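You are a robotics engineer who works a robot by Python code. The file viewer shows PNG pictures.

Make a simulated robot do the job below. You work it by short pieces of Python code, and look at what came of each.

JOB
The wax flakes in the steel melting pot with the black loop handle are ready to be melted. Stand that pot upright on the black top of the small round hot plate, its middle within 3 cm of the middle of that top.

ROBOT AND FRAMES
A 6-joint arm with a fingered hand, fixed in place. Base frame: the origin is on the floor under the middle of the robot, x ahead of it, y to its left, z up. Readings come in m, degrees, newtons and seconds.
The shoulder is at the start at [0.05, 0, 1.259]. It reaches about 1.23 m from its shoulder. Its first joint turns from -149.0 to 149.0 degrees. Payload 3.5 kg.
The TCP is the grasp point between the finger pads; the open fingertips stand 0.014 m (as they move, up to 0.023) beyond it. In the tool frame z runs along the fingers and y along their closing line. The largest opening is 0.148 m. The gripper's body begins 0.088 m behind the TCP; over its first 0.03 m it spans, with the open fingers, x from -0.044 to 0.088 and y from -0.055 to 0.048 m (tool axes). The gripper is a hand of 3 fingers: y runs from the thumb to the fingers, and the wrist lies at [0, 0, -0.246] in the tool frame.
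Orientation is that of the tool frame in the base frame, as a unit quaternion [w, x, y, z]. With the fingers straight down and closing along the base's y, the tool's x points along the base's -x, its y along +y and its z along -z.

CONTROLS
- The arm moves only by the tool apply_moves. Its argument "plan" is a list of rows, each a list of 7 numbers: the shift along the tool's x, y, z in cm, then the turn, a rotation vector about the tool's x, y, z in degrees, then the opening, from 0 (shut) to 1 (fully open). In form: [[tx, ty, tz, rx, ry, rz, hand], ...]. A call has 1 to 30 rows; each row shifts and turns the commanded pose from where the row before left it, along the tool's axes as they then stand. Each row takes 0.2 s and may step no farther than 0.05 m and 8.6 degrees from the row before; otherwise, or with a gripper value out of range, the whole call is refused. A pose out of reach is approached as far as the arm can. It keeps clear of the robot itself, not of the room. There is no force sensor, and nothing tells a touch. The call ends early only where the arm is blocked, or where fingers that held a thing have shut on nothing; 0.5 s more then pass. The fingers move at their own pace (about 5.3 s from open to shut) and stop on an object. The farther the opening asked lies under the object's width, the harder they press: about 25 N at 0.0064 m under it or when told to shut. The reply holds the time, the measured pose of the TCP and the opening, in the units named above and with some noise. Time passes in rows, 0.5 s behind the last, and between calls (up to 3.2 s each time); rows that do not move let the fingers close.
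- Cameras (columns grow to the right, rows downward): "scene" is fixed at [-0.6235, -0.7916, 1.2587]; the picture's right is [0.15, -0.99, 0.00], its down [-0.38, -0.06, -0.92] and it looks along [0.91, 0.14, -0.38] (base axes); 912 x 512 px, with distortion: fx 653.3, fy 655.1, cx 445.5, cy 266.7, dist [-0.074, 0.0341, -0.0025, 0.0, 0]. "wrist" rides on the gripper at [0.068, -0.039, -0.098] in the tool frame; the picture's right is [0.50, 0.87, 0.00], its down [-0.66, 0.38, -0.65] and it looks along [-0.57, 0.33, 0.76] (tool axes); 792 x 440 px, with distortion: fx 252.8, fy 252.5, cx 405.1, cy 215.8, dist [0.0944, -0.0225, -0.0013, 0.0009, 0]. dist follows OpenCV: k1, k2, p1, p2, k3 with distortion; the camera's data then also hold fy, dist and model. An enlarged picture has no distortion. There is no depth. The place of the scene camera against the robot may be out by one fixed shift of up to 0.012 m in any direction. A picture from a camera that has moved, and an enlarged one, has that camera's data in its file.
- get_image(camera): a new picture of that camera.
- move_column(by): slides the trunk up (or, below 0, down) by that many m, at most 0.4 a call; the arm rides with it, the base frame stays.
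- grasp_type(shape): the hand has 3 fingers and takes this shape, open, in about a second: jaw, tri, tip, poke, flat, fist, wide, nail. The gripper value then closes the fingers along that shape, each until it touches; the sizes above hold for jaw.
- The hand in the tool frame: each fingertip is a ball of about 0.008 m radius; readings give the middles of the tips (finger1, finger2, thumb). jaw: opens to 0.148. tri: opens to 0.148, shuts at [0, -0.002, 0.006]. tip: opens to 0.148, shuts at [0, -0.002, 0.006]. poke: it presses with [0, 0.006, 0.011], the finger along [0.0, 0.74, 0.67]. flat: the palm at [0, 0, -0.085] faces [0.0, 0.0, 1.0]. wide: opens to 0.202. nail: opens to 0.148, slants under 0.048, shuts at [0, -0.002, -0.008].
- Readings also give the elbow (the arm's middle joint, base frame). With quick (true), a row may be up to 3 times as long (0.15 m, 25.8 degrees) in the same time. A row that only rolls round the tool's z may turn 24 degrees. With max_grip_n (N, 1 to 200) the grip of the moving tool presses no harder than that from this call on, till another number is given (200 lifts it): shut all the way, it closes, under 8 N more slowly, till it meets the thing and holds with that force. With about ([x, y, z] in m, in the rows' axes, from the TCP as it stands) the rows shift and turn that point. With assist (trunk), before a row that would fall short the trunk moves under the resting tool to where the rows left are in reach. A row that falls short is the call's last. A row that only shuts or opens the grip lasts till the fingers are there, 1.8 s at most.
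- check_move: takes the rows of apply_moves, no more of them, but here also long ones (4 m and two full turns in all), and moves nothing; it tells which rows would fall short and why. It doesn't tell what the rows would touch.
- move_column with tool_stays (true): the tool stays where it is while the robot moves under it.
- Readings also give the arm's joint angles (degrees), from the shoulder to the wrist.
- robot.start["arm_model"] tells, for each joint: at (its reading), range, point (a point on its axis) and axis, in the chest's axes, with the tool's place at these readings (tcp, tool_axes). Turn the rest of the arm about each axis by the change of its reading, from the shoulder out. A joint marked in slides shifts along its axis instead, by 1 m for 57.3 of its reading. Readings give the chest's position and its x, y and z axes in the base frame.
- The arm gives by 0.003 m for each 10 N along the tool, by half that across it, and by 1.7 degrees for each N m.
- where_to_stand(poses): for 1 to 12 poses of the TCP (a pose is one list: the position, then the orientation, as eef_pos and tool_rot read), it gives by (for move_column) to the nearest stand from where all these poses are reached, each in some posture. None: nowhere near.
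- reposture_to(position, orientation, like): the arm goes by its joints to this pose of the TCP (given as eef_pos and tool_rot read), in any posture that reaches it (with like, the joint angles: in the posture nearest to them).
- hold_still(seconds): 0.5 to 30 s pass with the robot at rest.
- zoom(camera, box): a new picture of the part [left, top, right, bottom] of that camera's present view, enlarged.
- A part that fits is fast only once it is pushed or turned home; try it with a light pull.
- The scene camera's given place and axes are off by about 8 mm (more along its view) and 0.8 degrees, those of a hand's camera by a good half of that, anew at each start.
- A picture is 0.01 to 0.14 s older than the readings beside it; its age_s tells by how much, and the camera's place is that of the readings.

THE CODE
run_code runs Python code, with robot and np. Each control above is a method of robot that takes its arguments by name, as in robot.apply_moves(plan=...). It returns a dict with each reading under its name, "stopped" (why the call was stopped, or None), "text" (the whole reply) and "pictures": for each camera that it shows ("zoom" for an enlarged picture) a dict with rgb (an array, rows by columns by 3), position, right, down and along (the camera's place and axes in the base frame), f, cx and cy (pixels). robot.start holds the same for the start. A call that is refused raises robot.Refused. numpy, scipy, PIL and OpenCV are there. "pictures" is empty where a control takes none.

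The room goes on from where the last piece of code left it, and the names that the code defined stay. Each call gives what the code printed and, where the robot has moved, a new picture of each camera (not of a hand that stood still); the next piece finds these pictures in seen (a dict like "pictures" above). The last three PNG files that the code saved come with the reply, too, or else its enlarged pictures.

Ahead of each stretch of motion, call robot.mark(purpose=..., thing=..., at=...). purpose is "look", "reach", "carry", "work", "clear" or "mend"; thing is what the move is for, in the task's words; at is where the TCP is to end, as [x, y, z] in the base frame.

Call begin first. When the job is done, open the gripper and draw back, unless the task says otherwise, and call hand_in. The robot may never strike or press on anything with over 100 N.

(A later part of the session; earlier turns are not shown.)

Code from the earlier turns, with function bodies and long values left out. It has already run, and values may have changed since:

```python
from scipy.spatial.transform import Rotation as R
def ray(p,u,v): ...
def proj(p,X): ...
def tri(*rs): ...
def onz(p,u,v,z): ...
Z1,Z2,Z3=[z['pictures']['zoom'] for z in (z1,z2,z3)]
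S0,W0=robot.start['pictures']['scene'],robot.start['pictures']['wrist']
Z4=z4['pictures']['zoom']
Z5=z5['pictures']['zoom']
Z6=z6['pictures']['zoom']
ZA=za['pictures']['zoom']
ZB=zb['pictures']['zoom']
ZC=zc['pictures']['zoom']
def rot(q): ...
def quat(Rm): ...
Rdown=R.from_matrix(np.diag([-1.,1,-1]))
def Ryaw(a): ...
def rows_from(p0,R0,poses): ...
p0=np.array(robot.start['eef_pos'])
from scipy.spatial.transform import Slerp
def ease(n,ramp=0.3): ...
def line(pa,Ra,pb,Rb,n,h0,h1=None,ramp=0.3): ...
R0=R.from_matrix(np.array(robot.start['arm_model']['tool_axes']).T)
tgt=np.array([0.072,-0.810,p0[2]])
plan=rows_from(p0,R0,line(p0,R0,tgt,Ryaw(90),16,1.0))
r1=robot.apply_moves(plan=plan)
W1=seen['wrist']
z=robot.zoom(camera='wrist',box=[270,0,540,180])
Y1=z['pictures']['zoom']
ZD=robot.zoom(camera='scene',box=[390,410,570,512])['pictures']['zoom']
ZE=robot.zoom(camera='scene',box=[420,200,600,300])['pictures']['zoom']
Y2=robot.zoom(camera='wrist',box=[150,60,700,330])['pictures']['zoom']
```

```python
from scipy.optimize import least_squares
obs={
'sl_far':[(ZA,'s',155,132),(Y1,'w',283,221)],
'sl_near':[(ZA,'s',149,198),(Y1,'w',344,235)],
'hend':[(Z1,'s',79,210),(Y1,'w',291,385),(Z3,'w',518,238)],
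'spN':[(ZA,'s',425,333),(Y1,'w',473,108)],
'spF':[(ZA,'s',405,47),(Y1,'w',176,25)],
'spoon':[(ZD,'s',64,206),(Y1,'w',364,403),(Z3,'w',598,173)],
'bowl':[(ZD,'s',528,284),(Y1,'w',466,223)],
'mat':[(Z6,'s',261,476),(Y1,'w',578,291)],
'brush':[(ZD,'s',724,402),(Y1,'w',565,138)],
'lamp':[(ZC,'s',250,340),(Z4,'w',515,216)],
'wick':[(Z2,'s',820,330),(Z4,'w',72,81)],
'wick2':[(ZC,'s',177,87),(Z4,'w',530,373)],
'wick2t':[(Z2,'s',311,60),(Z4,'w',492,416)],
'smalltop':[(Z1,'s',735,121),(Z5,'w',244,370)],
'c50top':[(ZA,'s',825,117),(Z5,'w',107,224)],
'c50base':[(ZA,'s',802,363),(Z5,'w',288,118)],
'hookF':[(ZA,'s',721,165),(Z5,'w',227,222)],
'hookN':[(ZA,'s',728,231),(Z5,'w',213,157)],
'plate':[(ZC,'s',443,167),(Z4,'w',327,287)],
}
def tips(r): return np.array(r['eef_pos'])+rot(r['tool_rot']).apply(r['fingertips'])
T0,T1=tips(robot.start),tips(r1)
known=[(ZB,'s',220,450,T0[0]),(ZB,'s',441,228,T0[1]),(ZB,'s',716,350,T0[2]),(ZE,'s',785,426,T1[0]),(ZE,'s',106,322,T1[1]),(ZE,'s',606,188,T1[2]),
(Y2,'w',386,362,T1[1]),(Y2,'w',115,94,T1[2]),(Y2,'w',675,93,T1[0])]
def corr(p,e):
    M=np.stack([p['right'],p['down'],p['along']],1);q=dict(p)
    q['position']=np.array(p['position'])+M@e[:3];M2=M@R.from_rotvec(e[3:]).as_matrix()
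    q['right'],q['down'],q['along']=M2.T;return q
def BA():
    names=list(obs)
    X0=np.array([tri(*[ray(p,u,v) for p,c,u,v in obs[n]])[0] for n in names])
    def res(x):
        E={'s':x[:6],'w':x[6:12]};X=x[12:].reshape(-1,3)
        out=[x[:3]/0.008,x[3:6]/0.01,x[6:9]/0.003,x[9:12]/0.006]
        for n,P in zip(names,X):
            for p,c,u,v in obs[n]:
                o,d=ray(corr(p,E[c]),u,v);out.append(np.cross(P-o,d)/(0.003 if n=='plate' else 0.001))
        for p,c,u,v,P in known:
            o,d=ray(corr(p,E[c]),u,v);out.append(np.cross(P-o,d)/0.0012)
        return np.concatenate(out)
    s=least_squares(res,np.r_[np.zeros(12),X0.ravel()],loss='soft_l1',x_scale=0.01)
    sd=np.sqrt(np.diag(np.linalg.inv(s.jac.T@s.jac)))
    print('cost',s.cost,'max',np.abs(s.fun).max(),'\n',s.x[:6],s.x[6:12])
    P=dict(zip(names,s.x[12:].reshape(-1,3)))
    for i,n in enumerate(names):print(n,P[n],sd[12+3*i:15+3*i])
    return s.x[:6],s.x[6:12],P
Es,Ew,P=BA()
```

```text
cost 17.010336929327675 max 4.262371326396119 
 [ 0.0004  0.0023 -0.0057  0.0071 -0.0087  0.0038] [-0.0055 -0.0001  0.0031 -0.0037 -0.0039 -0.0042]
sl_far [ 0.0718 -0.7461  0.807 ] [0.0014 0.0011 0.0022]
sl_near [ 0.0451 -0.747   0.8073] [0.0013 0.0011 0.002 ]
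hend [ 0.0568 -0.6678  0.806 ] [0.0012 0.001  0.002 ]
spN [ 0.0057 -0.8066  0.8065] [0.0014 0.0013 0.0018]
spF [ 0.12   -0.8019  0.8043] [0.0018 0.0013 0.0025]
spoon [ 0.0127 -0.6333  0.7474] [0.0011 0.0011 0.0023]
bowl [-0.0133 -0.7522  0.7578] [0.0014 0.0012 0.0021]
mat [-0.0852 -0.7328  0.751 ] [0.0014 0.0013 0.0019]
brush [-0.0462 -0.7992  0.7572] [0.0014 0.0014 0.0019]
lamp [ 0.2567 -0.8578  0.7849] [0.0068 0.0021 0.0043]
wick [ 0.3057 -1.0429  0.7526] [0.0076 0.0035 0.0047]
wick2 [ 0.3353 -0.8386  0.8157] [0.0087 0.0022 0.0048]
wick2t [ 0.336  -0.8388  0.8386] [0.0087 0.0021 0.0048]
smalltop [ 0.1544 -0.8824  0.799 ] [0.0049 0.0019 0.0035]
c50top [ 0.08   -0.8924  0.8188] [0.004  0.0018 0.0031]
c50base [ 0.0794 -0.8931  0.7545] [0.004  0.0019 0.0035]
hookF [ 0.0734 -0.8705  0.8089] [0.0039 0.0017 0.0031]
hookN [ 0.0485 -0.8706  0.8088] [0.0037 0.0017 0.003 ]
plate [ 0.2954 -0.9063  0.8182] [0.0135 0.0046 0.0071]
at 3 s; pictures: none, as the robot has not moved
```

```python
del obs['wick2'],obs['wick2t']
Es,Ew,P=BA()
def yaw_of(r):
    m=(rot(r['tool_rot'])*Rdown.inv()).as_matrix();return np.degrees(np.arctan2(m[1,0]-m[0,1],m[0,0]+m[1,1]))
def flat_plan(r,xy,yaw,n,h0,h1=None,dz=0,ramp=0.4):
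    p=np.array(r['eef_pos']);Ra=Ryaw(yaw_of(r))
    return rows_from(p,Ra,line(p,Ra,np.array([xy[0],xy[1],p[2]+dz]),Ryaw(yaw),n,h0,h1,ramp))
plan=flat_plan(r1,(0.062,-0.805),91.5,5,1.0,dz=-0.001)
c=robot.check_move(plan=plan)['text'];print(c)
if c.startswith('every'):
    robot.mark(purpose='reach',thing='steel melting pot with the black loop handle',at=[0.062,-0.805,0.80])
    r2=robot.apply_moves(plan=plan);print(r2['text'])
    if 'out of reach' not in r2['text']:
        r3=robot.move_column(by=-0.15);print(r3['text'])
```

```text
cost 8.373359211567521 max 1.963640429704601 
 [ 0.0006  0.0049 -0.0067  0.0112 -0.0088  0.0054] [-0.0059  0.0004  0.0035 -0.0023 -0.0033 -0.0048]
sl_far [ 0.072  -0.7459  0.8076] [0.0014 0.0011 0.0021]
sl_near [ 0.0453 -0.7469  0.8078] [0.0013 0.0011 0.002 ]
hend [ 0.0569 -0.6677  0.8064] [0.0012 0.001  0.0019]
spN [ 0.006  -0.8064  0.8067] [0.0014 0.0013 0.0018]
spF [ 0.1202 -0.8017  0.8051] [0.0018 0.0013 0.0024]
spoon [ 0.0128 -0.6332  0.7479] [0.0011 0.0011 0.0022]
bowl [-0.0129 -0.752   0.7581] [0.0013 0.0012 0.002 ]
mat [-0.0849 -0.7326  0.751 ] [0.0014 0.0013 0.0019]
brush [-0.0458 -0.799   0.7572] [0.0014 0.0013 0.0019]
lamp [ 0.2578 -0.8578  0.7848] [0.0066 0.002  0.0041]
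wick [ 0.3074 -1.0432  0.7522] [0.0074 0.0034 0.0045]
smalltop [ 0.1552 -0.8824  0.7989] [0.0048 0.0018 0.0034]
c50top [ 0.0808 -0.8924  0.8186] [0.0039 0.0017 0.003 ]
c50base [ 0.0798 -0.8928  0.7546] [0.0039 0.0019 0.0034]
hookF [ 0.074  -0.8705  0.8088] [0.0038 0.0017 0.003 ]
hookN [ 0.0491 -0.8705  0.8087] [0.0036 0.0016 0.0029]
plate [ 0.2973 -0.9066  0.8178] [0.0135 0.0046 0.007 ]
every row is in reach
fingertips at the last pose, as now bent (base frame): [[0.023, -0.876, 1.009], [0.02, -0.734, 1.009], [0.145, -0.802, 1.009]]
time: 4.1
eef_pos: [0.053, -0.7967, 1.0121]
tool_rot: [0.0, -0.696, 0.718, 0.001]
opening: 0.1479
shape: jaw
fingertips: [[0.0715, 0.0409, 0.0062], [-0.0713, 0.0412, 0.0062], [-0.0009, -0.0816, 0.0069]]
joint angles: [89.8, 0.0, 9.9, 10.6, -0.1, -90.0, 92.2]
elbow: [0.0537, -0.6965, 1.2573]
out of reach, approached as far as the arm can: row 4 (row 4: the arm can't take that pose from this posture; short by 0.008 m and 2.0 degrees)
joints allow a turn about the tool's z of: [80.0, -260.0]
trunk travel left (down, up): [-0.774, 0.196]
chest position: [0.0009, -0.0001, 1.2591]
chest axes: [[1.0, 0.0, 0.0], [0.0, 1.0, 0.0001], [0.0, -0.0001, 1.0]]
at 4 s; pictures: scene, wrist
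```

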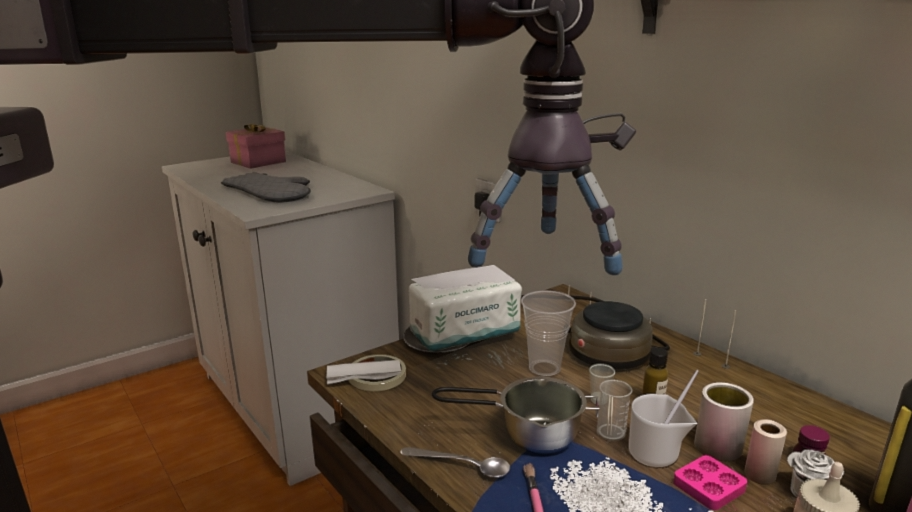

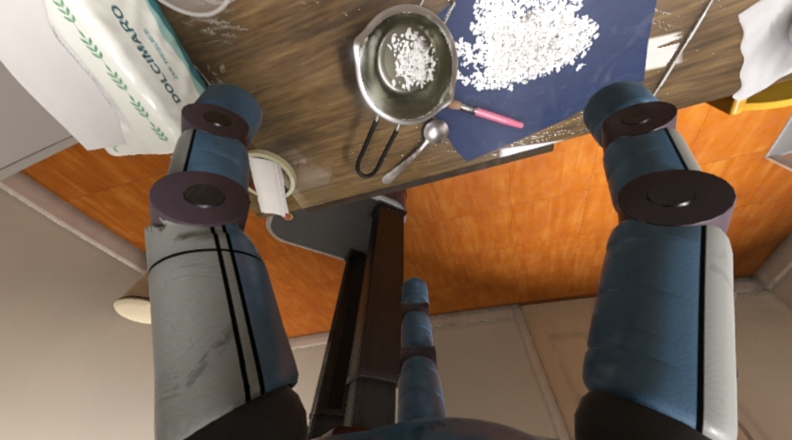

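```python
W2=seen['wrist'];S2=seen['scene']
for tz in (-0.5,-0.4,-0.3,-0.25,-0.2,-0.15,-0.1,0,0.1,0.2,0.3,0.35,0.4,0.45,0.5,0.6):
    c=robot.check_move(plan=[[0,0,tz,0,0,0,1]]);print(tz,c['text'][:30],c['text'].split('\n')[-1][-75:])
print(c.keys()); print(r2.keys())
Y3=robot.zoom(camera='wrist',box=[290,0,540,190])['pictures']['zoom']
```

```text
-0.5 would fall short: row 1 (row 1 me): [[0.011, -0.866, 1.011], [0.016, -0.724, 1.011], [0.136, -0.8, 1.011]]
-0.4 would fall short: row 1 (row 1 frame): [[0.011, -0.866, 1.01], [0.016, -0.724, 1.01], [0.136, -0.8, 1.01]]
-0.3 every row is in reach
fingerti me): [[0.011, -0.866, 1.009], [0.016, -0.724, 1.009], [0.136, -0.8, 1.009]]
-0.25 every row is in reach
fingerti me): [[0.011, -0.866, 1.009], [0.016, -0.724, 1.009], [0.136, -0.8, 1.009]]
-0.2 every row is in reach
fingerti me): [[0.011, -0.866, 1.008], [0.016, -0.724, 1.008], [0.136, -0.8, 1.008]]
-0.15 every row is in reach
fingerti me): [[0.011, -0.866, 1.008], [0.016, -0.724, 1.008], [0.136, -0.8, 1.008]]
-0.1 every row is in reach
fingerti me): [[0.011, -0.866, 1.007], [0.016, -0.724, 1.007], [0.136, -0.8, 1.007]]
0 every row is in reach
fingerti me): [[0.011, -0.866, 1.006], [0.016, -0.724, 1.006], [0.136, -0.8, 1.006]]
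0.1 every row is in reach
fingerti me): [[0.011, -0.866, 1.005], [0.016, -0.724, 1.005], [0.136, -0.8, 1.005]]
0.2 every row is in reach
fingerti me): [[0.011, -0.866, 1.004], [0.016, -0.724, 1.004], [0.136, -0.8, 1.004]]
0.3 would fall short: row 1 (row 1 me): [[0.011, -0.866, 1.003], [0.016, -0.724, 1.003], [0.136, -0.8, 1.003]]
0.35 would fall short: row 1 (row 1 me): [[0.011, -0.866, 1.003], [0.016, -0.724, 1.003], [0.136, -0.8, 1.003]]
0.4 would fall short: row 1 (row 1 me): [[0.011, -0.866, 1.002], [0.016, -0.724, 1.002], [0.136, -0.8, 1.002]]
0.45 would fall short: row 1 (row 1 me): [[0.011, -0.866, 1.002], [0.016, -0.724, 1.002], [0.136, -0.8, 1.002]]
0.5 would fall short: row 1 (row 1 me): [[0.011, -0.866, 1.001], [0.016, -0.724, 1.001], [0.136, -0.8, 1.001]]
0.6 would fall short: row 1 (row 1 se frame): [[0.011, -0.866, 1.0], [0.016, -0.724, 1.0], [0.136, -0.8, 1.0]]
dict_keys(['stopped', 'text', 'would fall short', 'fingertips at the last pose, as now bent (base frame)', 'pictures'])
dict_keys(['stopped', 'text', 'time', 'eef_pos', 'tool_rot', 'opening', 'shape', 'fingertips', 'joint angles', 'elbow', 'out of reach, approached as far as the arm can', "joints allow a turn about the tool's z of", 'trunk travel left (down, up)', 'chest position', 'chest axes', 'pictures'])
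at 4 s; pictures: scene, wrist, 068_zoom.png
```

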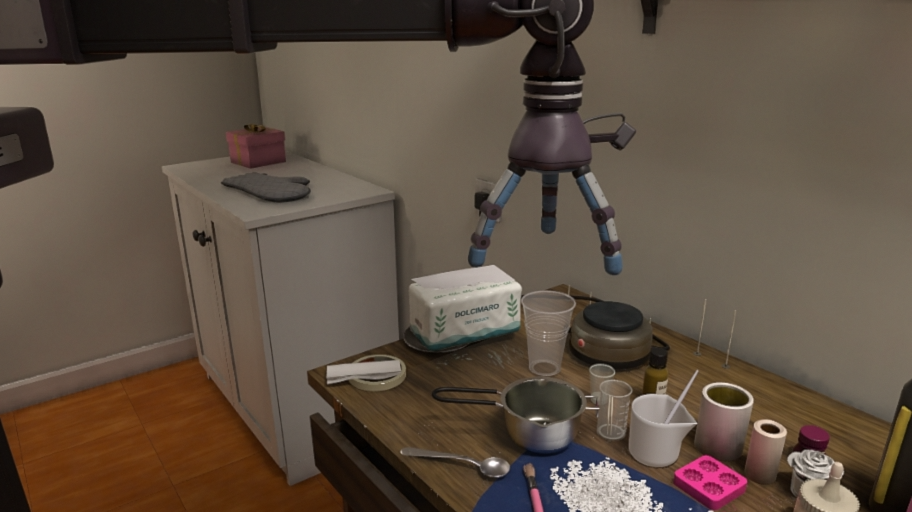

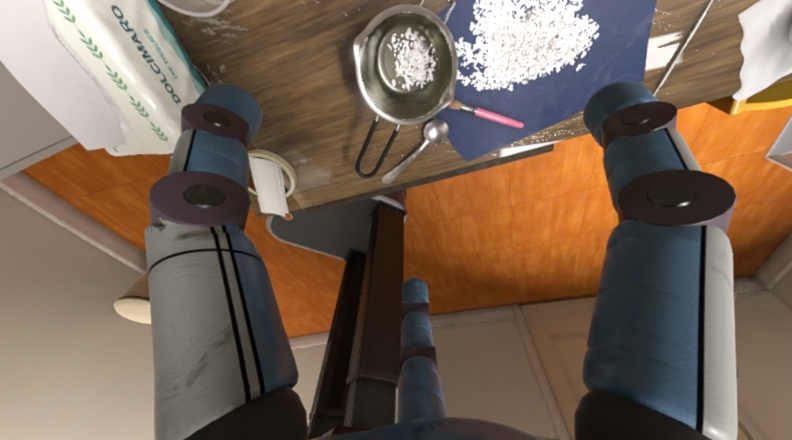

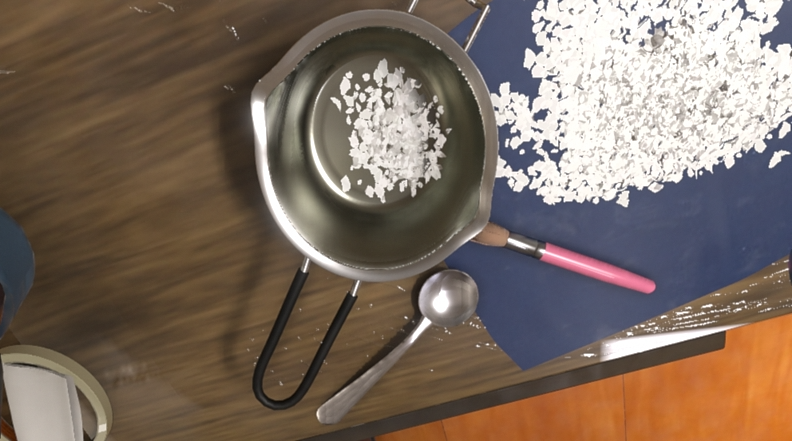

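```python
for n,uv in dict(sl_far=(303,272),sl_near=(352,295),hend=(272,404),spN=(490,222),spF=(252,92),spoon=(320,421),bowl=(449,298),mat=(523,370),brush=(544,253)).items():
    obs[n].append((Y3,'w',*uv))
Es,Ew,P=BA()
print('jug base',onz(corr(Z6,Es),524,386,0.751))
B=onz(corr(Z6,Es),524,386,0.751);print('jug top',tri((B,np.array([0,0,1.])),ray(corr(Z6,Es),531,329)))
B=onz(corr(Z2,Es),214,381,0.751);print('bigcup',B,tri((B,np.array([0,0,1.])),ray(corr(Z2,Es),229,123)))
robot.mark(purpose='reach',thing='steel melting pot with the black loop handle',at=[0.062,-0.805,0.80])
r3=robot.move_column(by=-0.16);print(r3['text'])
```

```text
cost 10.78380682153067 max 1.9779332313194105 
 [ 0.0006  0.0052 -0.0067  0.0118 -0.0088  0.0057] [-0.0059  0.0003  0.0036 -0.0029 -0.0031 -0.0051]
sl_far [ 0.0717 -0.7458  0.8081] [0.0011 0.001  0.0019]
sl_near [ 0.0453 -0.7467  0.808 ] [0.001  0.001  0.0018]
hend [ 0.0566 -0.6677  0.8067] [0.0009 0.0008 0.0018]
spN [ 0.0054 -0.8067  0.8072] [0.0013 0.0011 0.0017]
spF [ 0.12   -0.8019  0.8053] [0.0014 0.0011 0.0022]
spoon [ 0.0135 -0.6329  0.7475] [0.001  0.0009 0.0021]
bowl [-0.013  -0.7521  0.7582] [0.0011 0.0011 0.0019]
mat [-0.0843 -0.7323  0.7505] [0.0013 0.0012 0.0019]
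brush [-0.0458 -0.7988  0.7573] [0.0012 0.0012 0.0017]
lamp [ 0.2586 -0.8578  0.7846] [0.0064 0.0019 0.004 ]
wick [ 0.3083 -1.0434  0.7518] [0.0071 0.0033 0.0043]
smalltop [ 0.1558 -0.8824  0.7987] [0.0047 0.0018 0.0033]
c50top [ 0.0813 -0.8925  0.8184] [0.0038 0.0017 0.0029]
c50base [ 0.0803 -0.8928  0.7544] [0.0038 0.0018 0.0033]
hookF [ 0.0745 -0.8705  0.8085] [0.0037 0.0016 0.0029]
hookN [ 0.0495 -0.8705  0.8085] [0.0034 0.0016 0.0028]
plate [ 0.2982 -0.9067  0.8175] [0.0134 0.0045 0.0069]
jug base [ 0.0532 -0.9428  0.751 ]
jug top (array([ 0.0532, -0.9425,  0.8085]), [0.0002653007998730378, 0.00026530079987299374])
bigcup [ 0.2361 -0.8056  0.751 ] (array([ 0.2361, -0.8057,  0.8605]), [0.00016587816598627637, 0.00016587816598611155])
time: 6.2
eef_pos: [0.053, -0.7987, 0.8523]
tool_rot: [0.0, -0.695, 0.719, 0.0]
opening: 0.1479
shape: jaw
fingertips: [[0.0715, 0.0409, 0.0062], [-0.0713, 0.0412, 0.0062], [-0.0009, -0.0816, 0.0069]]
joint angles: [89.8, 0.0, 9.9, 10.6, 0.0, -89.9, 92.2]
elbow: [0.0521, -0.6964, 1.098]
trunk travel left (down, up): [-0.614, 0.356]
chest position: [-0.0002, -0.001, 1.0977]
chest axes: [[1.0, 0.0, 0.0001], [0.0, 1.0, 0.0001], [-0.0001, -0.0001, 1.0]]
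at 6 s; pictures: scene, wrist
```

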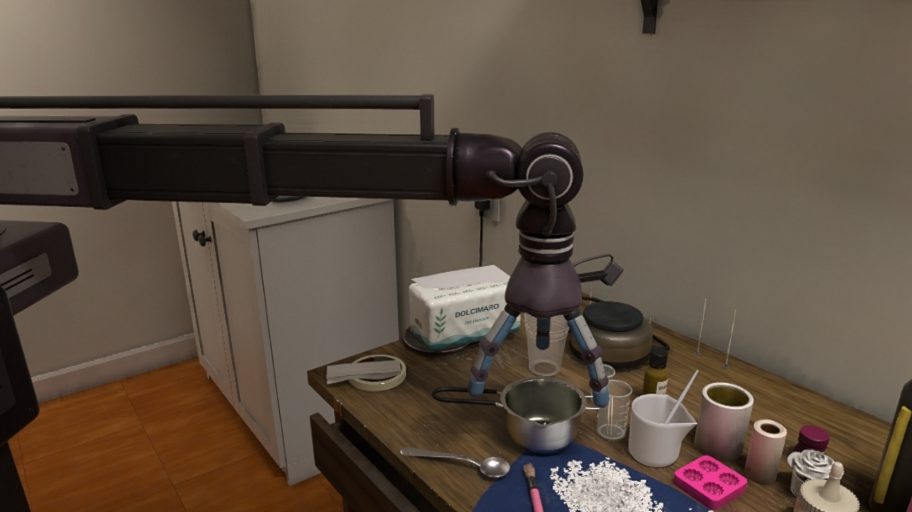

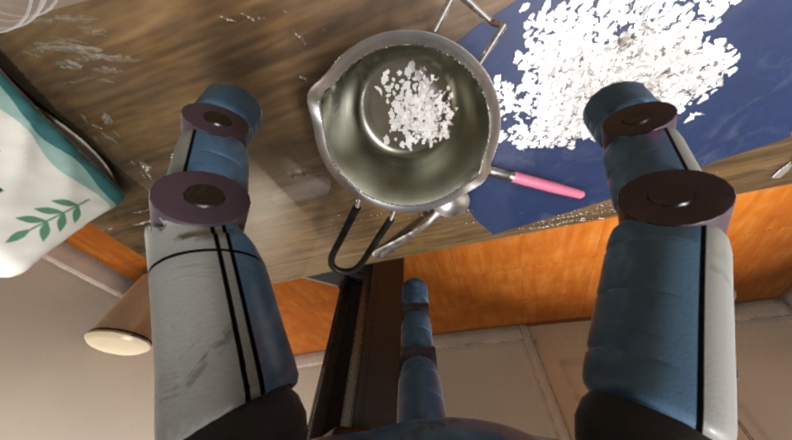

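```python
W3=seen['wrist'];S3=seen['scene']
Y4=robot.zoom(camera='wrist',box=[200,0,620,290])['pictures']['zoom']
ZF=robot.zoom(camera='scene',box=[425,320,645,460])['pictures']['zoom']
```

```text
at 6 s; pictures: 072_zoom.png, 073_zoom.png
```

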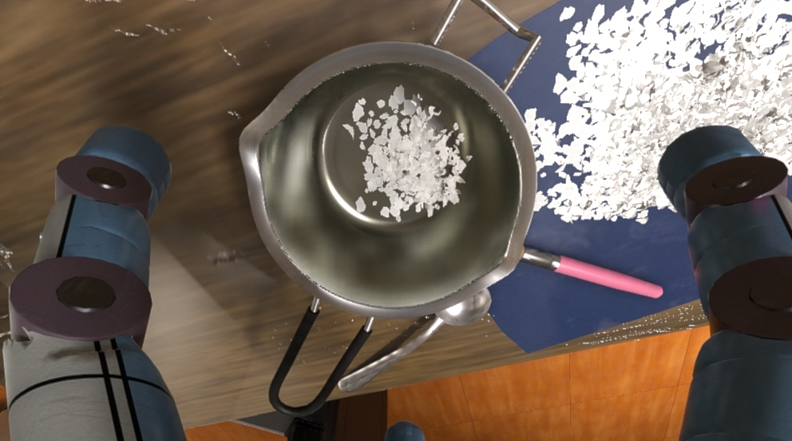

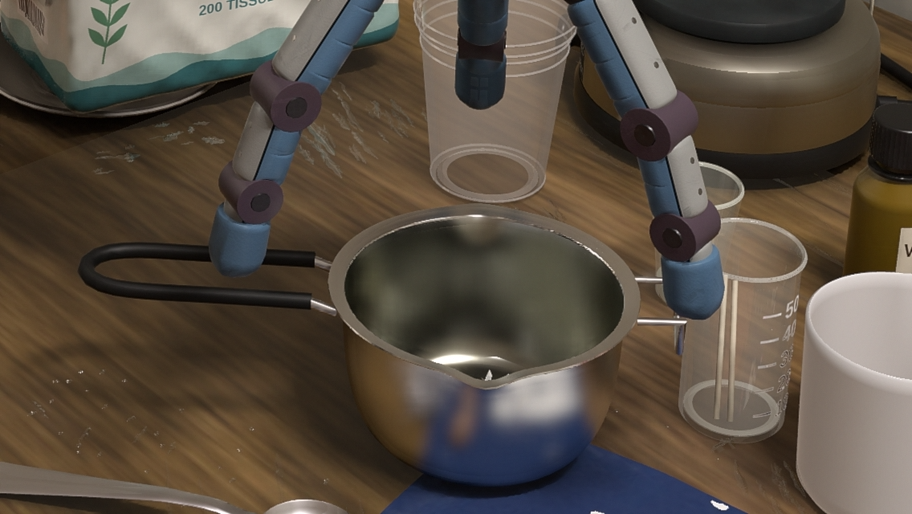

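```python
for n,uv in dict(sl_far=(312,312),sl_near=(365,331),hend=(293,412),spN=(515,268),spF=(241,136),spoon=(340,387),mat=(526,353),brush=(559,265),hookN=(538,38)).items():
    obs[n].append((Y4,'w',*uv))
T3=tips(r3)
known+= [(ZF,'s',694,292,T3[0]),(ZF,'s',237,251,T3[1]),(ZF,'s',481,86,T3[2])]
Es,Ew,P=BA()
def circ(pts):
    pts=np.array(pts)[:,:2]
    s=least_squares(lambda x:np.linalg.norm(pts-x[:2],axis=1)-x[2],np.r_[pts.mean(0),0.05]);return s.x,np.abs(s.fun).max()
rimw=[(300,72),(340,49),(390,41),(440,48),(480,70),(520,115),(536,165),(534,205),(450,308),(400,319),(350,311),(300,289),(268,248)]
rims=[(176,170),(200,120),(260,80),(560,81),(625,130),(659,195),(640,245),(590,287),(250,270),(195,222)]
for zr in (0.802,0.805,0.808):
    print(zr,circ([onz(corr(Y4,Ew),u,v,zr) for u,v in rimw]),circ([onz(corr(ZA,Es),u,v,zr) for u,v in rims]))
for tz in (-0.4,-0.3,-0.2,-0.1,0,0.1,0.2,0.3,0.4):
    c=robot.check_move(plan=[[0,0,tz,0,0,0,1]]);print(tz,c['text'][:12],c['text'].split('\n')[-1][-75:])
```

```text
cost 17.478415018866706 max 1.8620429258556215 
 [ 0.0007  0.0045 -0.0072  0.0108 -0.0088  0.0039] [-0.0056  0.0004  0.0034 -0.0012 -0.0033 -0.0074]
sl_far [ 0.0718 -0.7461  0.8082] [0.0009 0.0008 0.0014]
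sl_near [ 0.0456 -0.747   0.8079] [0.0009 0.0008 0.0013]
hend [ 0.0562 -0.6681  0.8066] [0.0008 0.0008 0.0012]
spN [ 0.006  -0.807   0.8069] [0.0011 0.0008 0.0012]
spF [ 0.1202 -0.8024  0.805 ] [0.0011 0.0009 0.0016]
spoon [ 0.0143 -0.633   0.7463] [0.0009 0.0008 0.0014]
bowl [-0.0128 -0.7526  0.7579] [0.001  0.0009 0.0015]
mat [-0.0835 -0.7327  0.7494] [0.0011 0.0009 0.0014]
brush [-0.0454 -0.7995  0.7568] [0.0011 0.0008 0.0013]
lamp [ 0.2607 -0.8583  0.7836] [0.006  0.0017 0.0035]
wick [ 0.3106 -1.0445  0.7512] [0.0066 0.003  0.0037]
smalltop [ 0.1573 -0.883   0.7981] [0.0044 0.0015 0.0028]
c50top [ 0.0824 -0.8931  0.818 ] [0.0035 0.0015 0.0025]
c50base [ 0.0813 -0.8936  0.7539] [0.0035 0.0015 0.0029]
hookF [ 0.0756 -0.8711  0.8081] [0.0035 0.0014 0.0025]
hookN [ 0.0513 -0.8711  0.8076] [0.0013 0.0009 0.0013]
plate [ 0.3006 -0.9073  0.8167] [0.0131 0.0044 0.0067]
0.802 (array([ 0.0618, -0.8021,  0.0542]), np.float64(0.0010337516611891515)) (array([ 0.0711, -0.8052,  0.0529]), np.float64(0.002216989488263578))
0.805 (array([ 0.0624, -0.8033,  0.0531]), np.float64(0.0010123834939465629)) (array([ 0.0664, -0.8051,  0.0525]), np.float64(0.0022023819131076344))
0.808 (array([ 0.0631, -0.8046,  0.052 ]), np.float64(0.0009910153265519223)) (array([ 0.0618, -0.805 ,  0.0522]), np.float64(0.002187774337360421))
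-0.4 would fall s ame): [[0.01, -0.867, 0.851], [0.015, -0.725, 0.851], [0.135, -0.8, 0.851]]
-0.3 would fall s  frame): [[0.01, -0.867, 0.85], [0.015, -0.725, 0.85], [0.135, -0.8, 0.85]]
-0.2 every row is ame): [[0.01, -0.867, 0.849], [0.015, -0.725, 0.849], [0.135, -0.8, 0.849]]
-0.1 every row is ame): [[0.01, -0.867, 0.848], [0.015, -0.725, 0.848], [0.135, -0.8, 0.848]]
0 every row is ame): [[0.01, -0.867, 0.847], [0.015, -0.725, 0.847], [0.135, -0.8, 0.847]]
0.1 every row is ame): [[0.01, -0.867, 0.846], [0.015, -0.725, 0.846], [0.135, -0.8, 0.846]]
0.2 every row is ame): [[0.01, -0.867, 0.845], [0.015, -0.725, 0.845], [0.135, -0.8, 0.845]]
0.3 every row is ame): [[0.01, -0.867, 0.844], [0.015, -0.725, 0.844], [0.135, -0.8, 0.844]]
0.4 would fall s ame): [[0.01, -0.867, 0.843], [0.015, -0.725, 0.843], [0.135, -0.8, 0.843]]
at 6 s; pictures: scene, wrist
```

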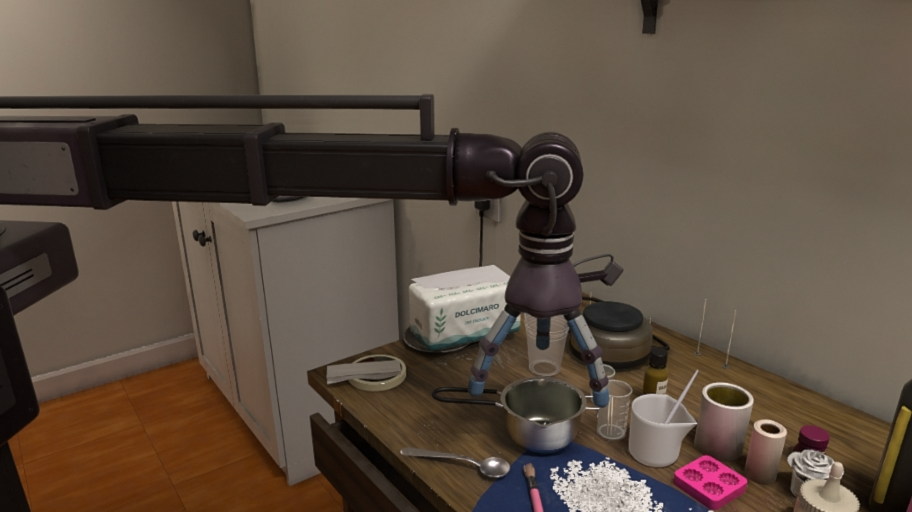

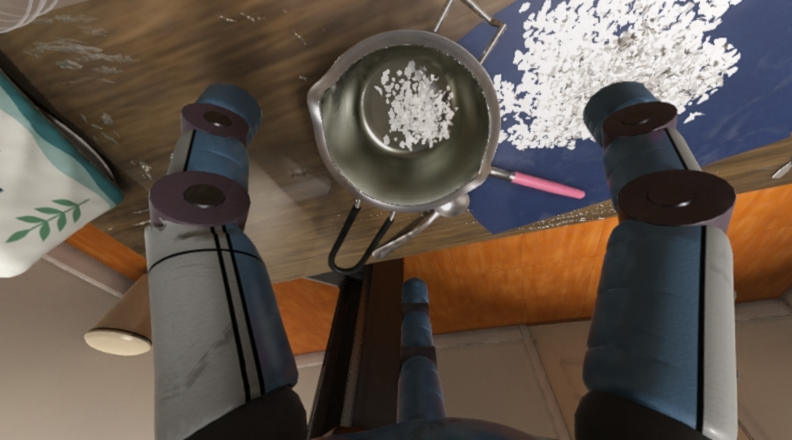

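```python
robot.mark(purpose='reach',thing='steel melting pot with the black loop handle',at=[0.065,-0.804,0.804])
rr=dict(r3);rr['eef_pos']=[0.0532,-0.7978,0.8523]
plan=flat_plan(rr,(0.065,-0.8042),92,3,1.0,0.92,dz=-0.0005)
r4=robot.apply_moves(plan=plan);print(r4['text'])
if np.linalg.norm(np.array(r4['eef_pos'][:2])-[0.065,-0.8042])<0.004:
    r5=robot.move_column(by=round(0.804-0.8523,4));print(r5['text'])
    ZG=robot.zoom(camera='scene',box=[455,350,635,460])['pictures']['zoom']
```

```text
time: 7.4
eef_pos: [0.0647, -0.8032, 0.8535]
tool_rot: [0.0, 0.719, -0.695, 0.0]
opening: 0.1318
shape: jaw
fingertips: [[0.0601, 0.0351, 0.0078], [-0.0612, 0.0351, 0.0082], [0.0003, -0.0722, 0.0074]]
joint angles: [88.9, 0.0, 10.1, 10.7, 0.0, -90.0, 89.1]
elbow: [0.0616, -0.7041, 1.0977]
joints allow a turn about the tool's z of: [80.0, -260.0]
trunk travel left (down, up): [-0.614, 0.356]
chest position: [0.0012, 0.0005, 1.0982]
chest axes: [[1.0, 0.0, 0.0001], [0.0, 1.0, 0.0001], [-0.0001, -0.0001, 1.0]]
time: 8.6
eef_pos: [0.0646, -0.8033, 0.8058]
tool_rot: [0.0, 0.719, -0.695, 0.0]
opening: 0.1341
shape: jaw
fingertips: [[0.0662, 0.038, 0.0067], [-0.0663, 0.0382, 0.0055], [0.0003, -0.0757, 0.0055]]
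joint angles: [88.9, 0.0, 10.1, 10.8, 0.0, -89.9, 89.1]
elbow: [0.0653, -0.7038, 1.0513]
trunk travel left (down, up): [-0.566, 0.404]
chest position: [0.0001, -0.0, 1.0506]
chest axes: [[1.0, 0.0, 0.0001], [0.0, 1.0, 0.0001], [-0.0001, -0.0001, 1.0]]
at 9 s; pictures: scene, wrist, 086_zoom.png
```

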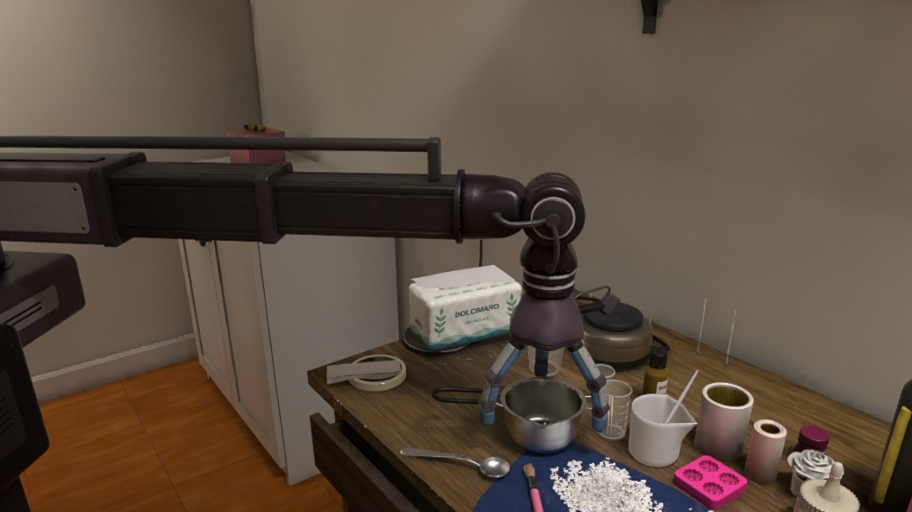

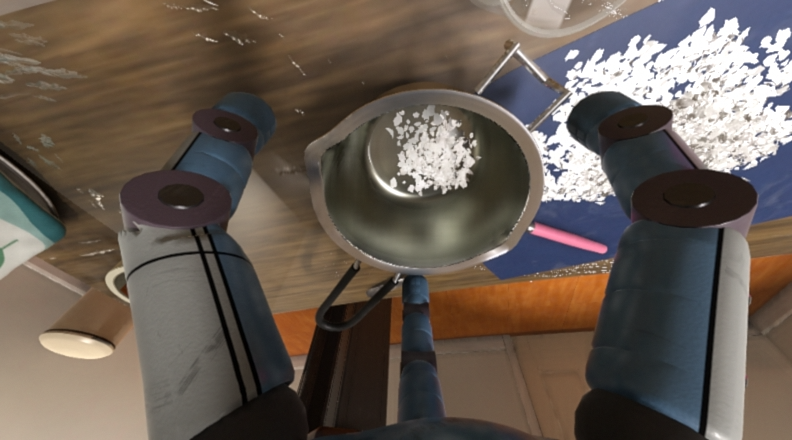

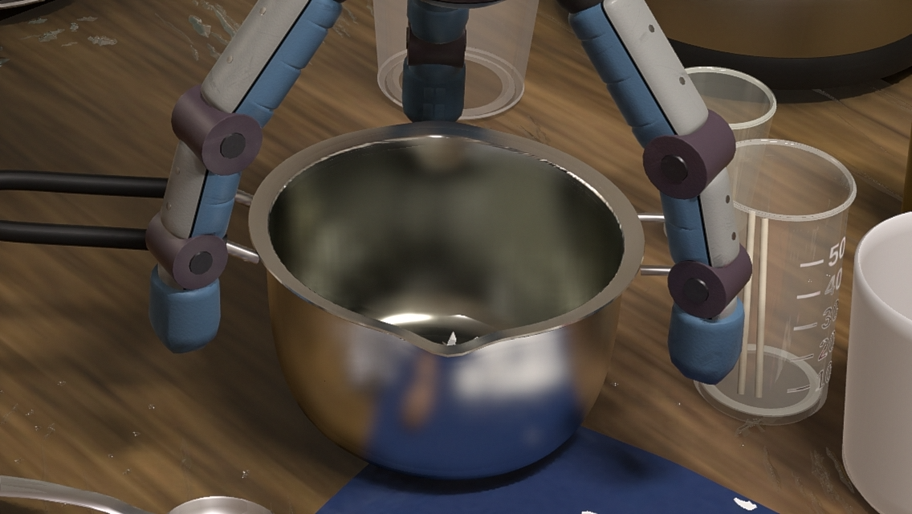

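```python
W5=seen['wrist'];S5=seen['scene']
robot.mark(purpose='reach',thing='steel melting pot with the black loop handle',at=[0.065,-0.804,0.805])
r6=robot.apply_moves(plan=[[0,0,0,0,0,0,0.0]],max_grip_n=15);print(r6['text'])
ZH=robot.zoom(camera='scene',box=[455,350,635,460])['pictures']['zoom']
```

```text
time: 11.0
eef_pos: [0.0646, -0.8034, 0.8058]
tool_rot: [0.0, 0.719, -0.695, 0.0]
opening: 0.0907
shape: jaw
fingertips: [[0.0444, 0.0263, 0.0061], [-0.0436, 0.0257, 0.0056], [0.0003, -0.0577, 0.0062]]
joint angles: [88.9, 0.0, 10.1, 10.8, 0.0, -89.9, 89.1]
elbow: [0.0653, -0.7038, 1.0513]
joints allow a turn about the tool's z of: [80.0, -260.0]
trunk travel left (down, up): [-0.566, 0.404]
chest position: [0.0001, -0.0001, 1.0506]
chest axes: [[1.0, 0.0, 0.0001], [0.0, 1.0, 0.0002], [-0.0001, -0.0002, 1.0]]
at 11 s; pictures: scene, wrist, 089_zoom.png
```

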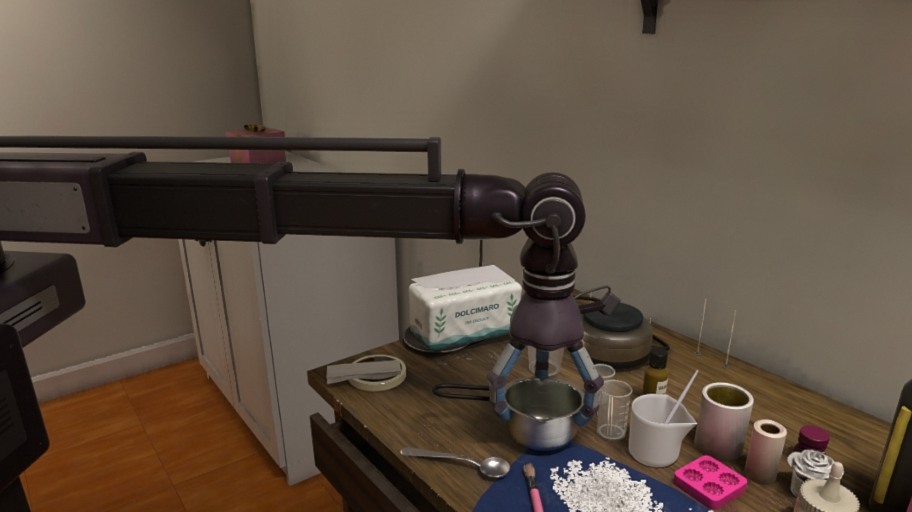

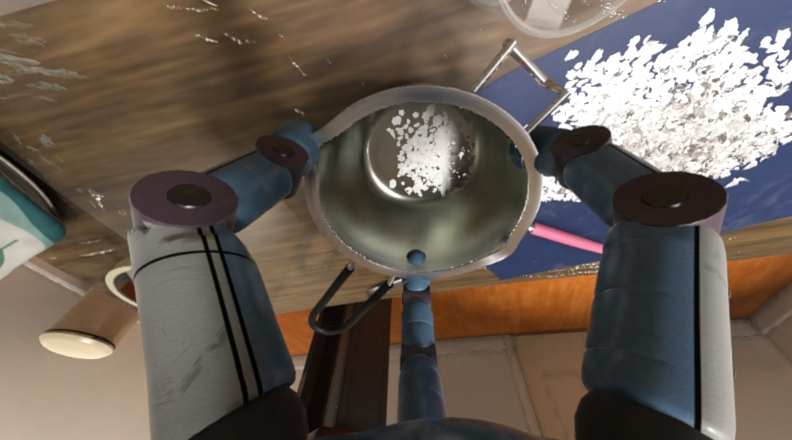

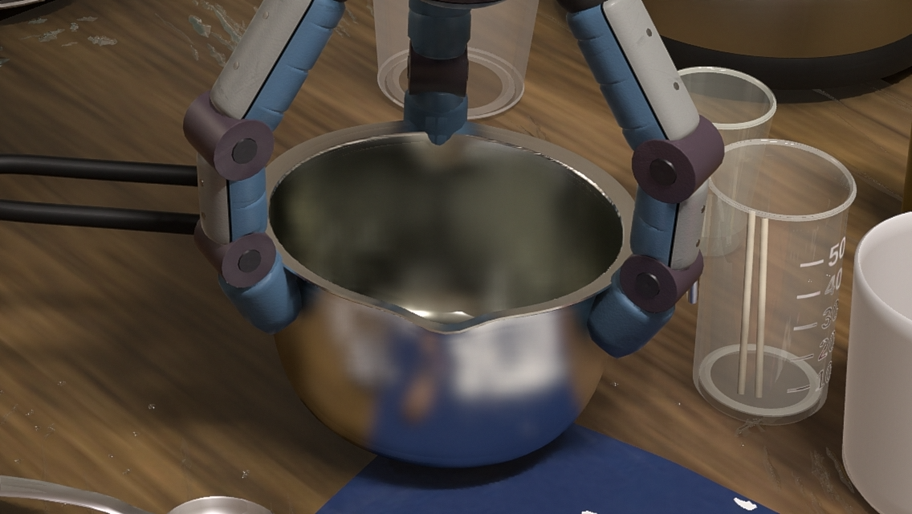

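```python
W6=seen['wrist'];S6=seen['scene']
ZI=robot.zoom(camera='scene',box=[560,0,912,120])['pictures']['zoom']
Y5=robot.zoom(camera='wrist',box=[230,20,630,350])['pictures']['zoom']
Sc=corr(S0,Es)
a=onz(corr(Z2,Es),286,55,0.75);b=onz(corr(Z2,Es),905,322,0.75);b2=onz(Sc,885,421,0.75);print('back edge',a,b,b2)
t=(a-b2)/np.linalg.norm(a-b2);nw=np.array([t[1],-t[0],0]);cw=nw@a;print(nw,cw)
def onplane(p,u,v,n,c):
    o,d=ray(p,u,v);return o+d*(c-n@o)/(n@d)
for g in (0,0.03):
    print('bracket',onplane(Sc,649,33,nw,cw+g),onplane(Sc,649,0,nw,cw+g),'socket',onplane(Sc,488,200,nw,cw+g))
ex=np.array([1.,0,0])
print('rod top',onplane(Sc,430,94,ex,0.052),'wrist top',onplane(Sc,553,132,ex,0.075),'wrist front',onplane(Sc,584,170,ex,0.03))
print('top ray',[onplane(Sc,u,0,ex,0.3) for u in (500,600,700)])
# hot plate
Zc=corr(ZC,Es)
base=[(184,375),(215,425),(260,455),(300,470),(480,491),(560,485),(620,467),(655,445)]
top=[(266,160),(290,122),(350,100),(420,95),(500,104),(570,128),(610,160),(620,188),(590,222),(540,238),(480,243),(400,236),(330,216),(285,190)]
print('base',circ([onz(Zc,u,v,0.752) for u,v in base]))
for z in (0.81,0.815,0.82,0.825):print(z,circ([onz(Zc,u,v,z) for u,v in top]), circ([onz(corr(Z4,Ew),u,v,z) for u,v in [(189,245),(205,278),(250,314),(300,338),(350,350),(395,353),(215,222),(270,221),(340,236),(410,268),(445,295)]]))
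```

```text
back edge [ 0.5638 -0.8372  0.75  ] [ 0.3236 -1.0799  0.75  ] [ 0.1546 -1.2592  0.75  ]
[ 0.7179 -0.6961  0.    ] 0.9875807818478989
bracket [ 0.4628 -0.9414  1.2197] [ 0.4666 -0.9374  1.2675] socket [ 0.7235 -0.6726  0.8686]
bracket [ 0.4997 -0.9464  1.2185] [ 0.5037 -0.9423  1.2679] socket [ 0.7692 -0.6685  0.8555]
rod top [ 0.052  -0.6703  1.1727] wrist top [ 0.075  -0.7987  1.1321] wrist front [ 0.03   -0.8314  1.1026]
top ray [array([ 0.3   , -0.7221,  1.266 ]), array([ 0.3   , -0.853 ,  1.2658]), array([ 0.3   , -0.9798,  1.2663])]
base (array([ 0.3074, -0.9062,  0.0649]), np.float64(0.0026217213399052433))
0.81 (array([ 0.3161, -0.9088,  0.0457]), np.float64(0.00101067751663321)) (array([ 0.3173, -0.9127,  0.0486]), np.float64(0.004284254417128867))
0.815 (array([ 0.3055, -0.9075,  0.0452]), np.float64(0.0009993802222469095)) (array([ 0.3072, -0.9078,  0.0477]), np.float64(0.004212618339785132))
0.82 (array([ 0.2949, -0.9062,  0.0447]), np.float64(0.0009880829277878894)) (array([ 0.2971, -0.9029,  0.0469]), np.float64(0.0041409822615896055))
0.825 (array([ 0.2843, -0.9049,  0.0442]), np.float64(0.0009767856333286196)) (array([ 0.2871, -0.898 ,  0.0461]), np.float64(0.004069346183686047))
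at 11 s; pictures: 091_zoom.png, 092_zoom.png
```

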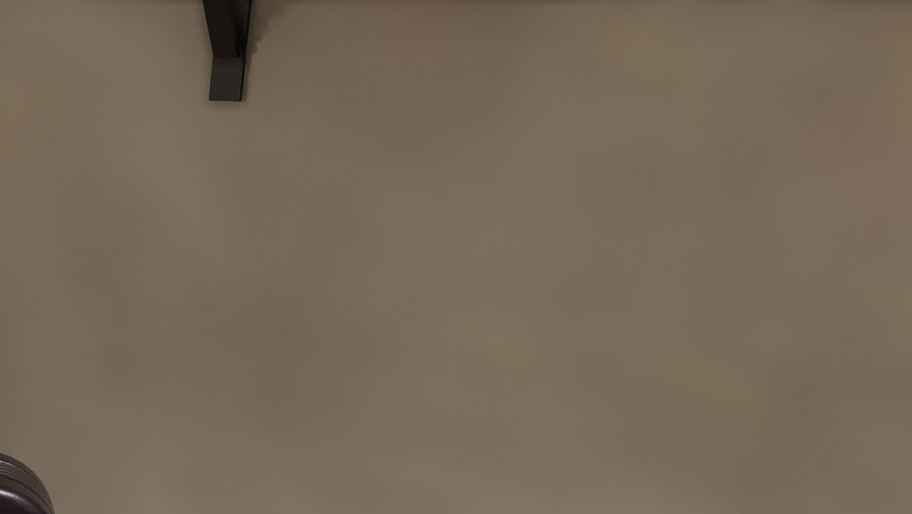

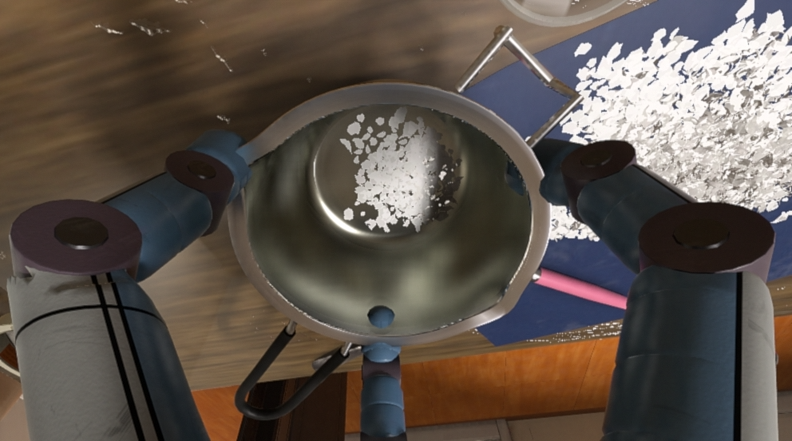

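```python
Y6=robot.zoom(camera='wrist',box=[450,0,660,120])['pictures']['zoom']
ZJ=robot.zoom(camera='scene',box=[550,365,680,445])['pictures']['zoom']
print('hookF now',onz(corr(Y5,Ew),503,29,0.808),onz(corr(W5,Ew),511,44,0.8076),onz(corr(W6,Ew),508,42,0.808))
print('hookN before',onz(corr(W5,Ew),569,93,0.8076))
for z in (0.814,0.817,0.82):
    print(z,circ([onz(corr(Z1,Es),u,v,z) for u,v in [(724,186),(740,164),(780,156),(825,168),(852,197),(835,220),(800,225),(750,213)]]))
print(circ([onz(corr(W6,Ew),u,v,0.751) for u,v in [(501,2),(513,22),(540,36),(570,37),(600,26)]]))
```

```text
hookF now [ 0.0775 -0.8711  0.808 ] [ 0.0765 -0.8709  0.8076] [ 0.0778 -0.8708  0.808 ]
hookN before [ 0.0499 -0.8713  0.8076]
0.814 (array([ 0.0891, -0.8939,  0.0201]), np.float64(0.0005256237714931188))
0.817 (array([ 0.0843, -0.8932,  0.02  ]), np.float64(0.0005220667278702101))
0.82 (array([ 0.0794, -0.8925,  0.0198]), np.float64(0.0005185096842144146))
(array([ 0.061 , -0.9202,  0.0397]), np.float64(0.00026284065072838814))
at 11 s; pictures: 093_zoom.png, 094_zoom.png
```

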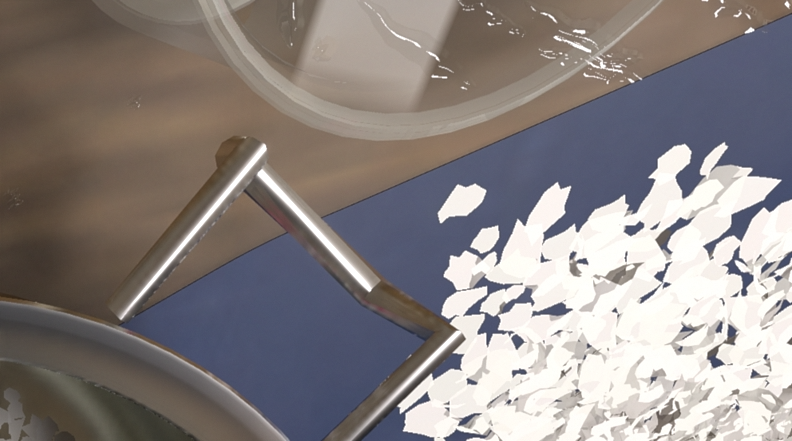

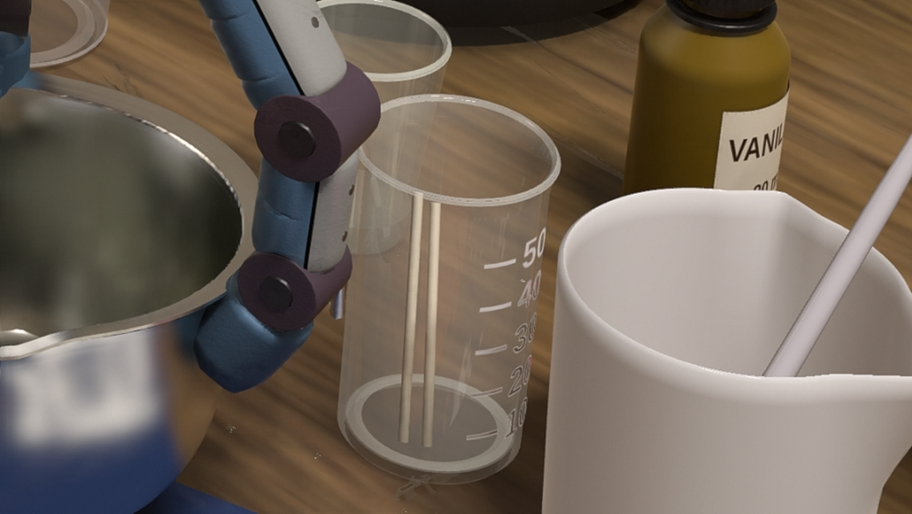

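```python
Yc=corr(Y6,Ew)
arc=[(198,0),(212,40),(245,85),(300,121),(345,136),(390,140),(450,132),(520,108),(580,76),(640,27)]
for z in (0.815,0.818,0.821):
    c,_=circ([onz(Yc,u,v,z) for u,v in arc])
    hk=[onz(Yc,u,v,0.808) for u,v in [(245,137),(266,146)]]+[onz(Yc,u,v,0.79) for u,v in [(268,166),(380,280)]]
    print(z,c,[round(np.linalg.norm(h[:2]-c[:2])-c[2],4) for h in hk])
print(hk)
print('spN',tri(ray(corr(ZH,Es),450,332),ray(corr(Y5,Ew),510,310)))
print('hend',tri(ray(corr(S6,Es),435,390),ray(corr(Y5,Ew),255,416)))
print('hend before',tri(ray(corr(S5,Es),434.5,394),ray(corr(W5,Ew),331,327)))
```

```text
0.815 [ 0.0818 -0.8941  0.0204] [np.float64(0.0023), np.float64(0.0023), np.float64(0.0053), np.float64(0.0183)]
0.818 [ 0.0827 -0.8931  0.0197] [np.float64(0.0022), np.float64(0.0023), np.float64(0.0057), np.float64(0.0192)]
0.821 [ 0.0837 -0.8921  0.019 ] [np.float64(0.0022), np.float64(0.0024), np.float64(0.0062), np.float64(0.0202)]
[array([ 0.0778, -0.8717,  0.808 ]), array([ 0.0759, -0.8722,  0.808 ]), array([ 0.068 , -0.8724,  0.79  ]), array([ 0.0503, -0.8716,  0.79  ])]
spN (array([ 0.0083, -0.807 ,  0.8118]), [0.000606589426099879, 0.0006065894260997407])
hend (array([ 0.0591, -0.6695,  0.8114]), [0.0003544033825034749, 0.000354403382503357])
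hend before (array([ 0.0548, -0.6698,  0.8075]), [0.0003461924244089777, 0.0003461924244089367])
at 11 s; pictures: none, as the robot has not moved
```

```python
robot.mark(purpose='carry',thing='steel melting pot with the black loop handle',at=[0.305,-0.906,0.871])
r7=robot.move_column(by=0.135);print(r7['text'])
ZK=robot.zoom(camera='scene',box=[420,260,700,460])['pictures']['zoom']
for tz in (-0.4,-0.3,-0.2,-0.1,0,0.1,0.2,0.3,0.4):
    c=robot.check_move(plan=[[0,0,tz,0,0,0,0]]);print(tz,c['text'][:12],c['text'].split('\n')[-1][-75:])
```

```text
time: 13.0
eef_pos: [0.0651, -0.804, 0.9399]
tool_rot: [0.0, 0.719, -0.695, 0.0]
opening: 0.0908
shape: jaw
fingertips: [[0.0463, 0.0253, 0.0061], [-0.0436, 0.0257, 0.0056], [0.0003, -0.0577, 0.0062]]
joint angles: [88.9, 0.0, 10.1, 10.8, 0.0, -89.9, 89.1]
elbow: [0.0647, -0.7007, 1.1866]
trunk travel left (down, up): [-0.701, 0.269]
chest position: [0.0018, 0.0, 1.1856]
chest axes: [[1.0, 0.0, 0.0001], [0.0, 1.0, 0.0003], [-0.0001, -0.0003, 1.0]]
-0.4 would fall s me): [[0.041, -0.85, 0.938], [0.038, -0.76, 0.938], [0.122, -0.802, 0.938]]
-0.3 would fall s me): [[0.041, -0.85, 0.937], [0.038, -0.76, 0.937], [0.122, -0.802, 0.937]]
-0.2 every row is me): [[0.041, -0.85, 0.936], [0.038, -0.76, 0.936], [0.122, -0.802, 0.936]]
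-0.1 every row is me): [[0.041, -0.85, 0.935], [0.038, -0.76, 0.935], [0.122, -0.802, 0.935]]
0 every row is me): [[0.041, -0.85, 0.934], [0.038, -0.76, 0.934], [0.122, -0.802, 0.934]]
0.1 every row is me): [[0.041, -0.85, 0.933], [0.038, -0.76, 0.933], [0.122, -0.802, 0.933]]
0.2 every row is me): [[0.041, -0.85, 0.932], [0.038, -0.76, 0.932], [0.122, -0.802, 0.932]]
0.3 every row is me): [[0.041, -0.85, 0.931], [0.038, -0.76, 0.931], [0.122, -0.802, 0.931]]
0.4 would fall s frame): [[0.041, -0.85, 0.93], [0.038, -0.76, 0.93], [0.122, -0.802, 0.93]]
at 13 s; pictures: scene, wrist, 096_zoom.png
```

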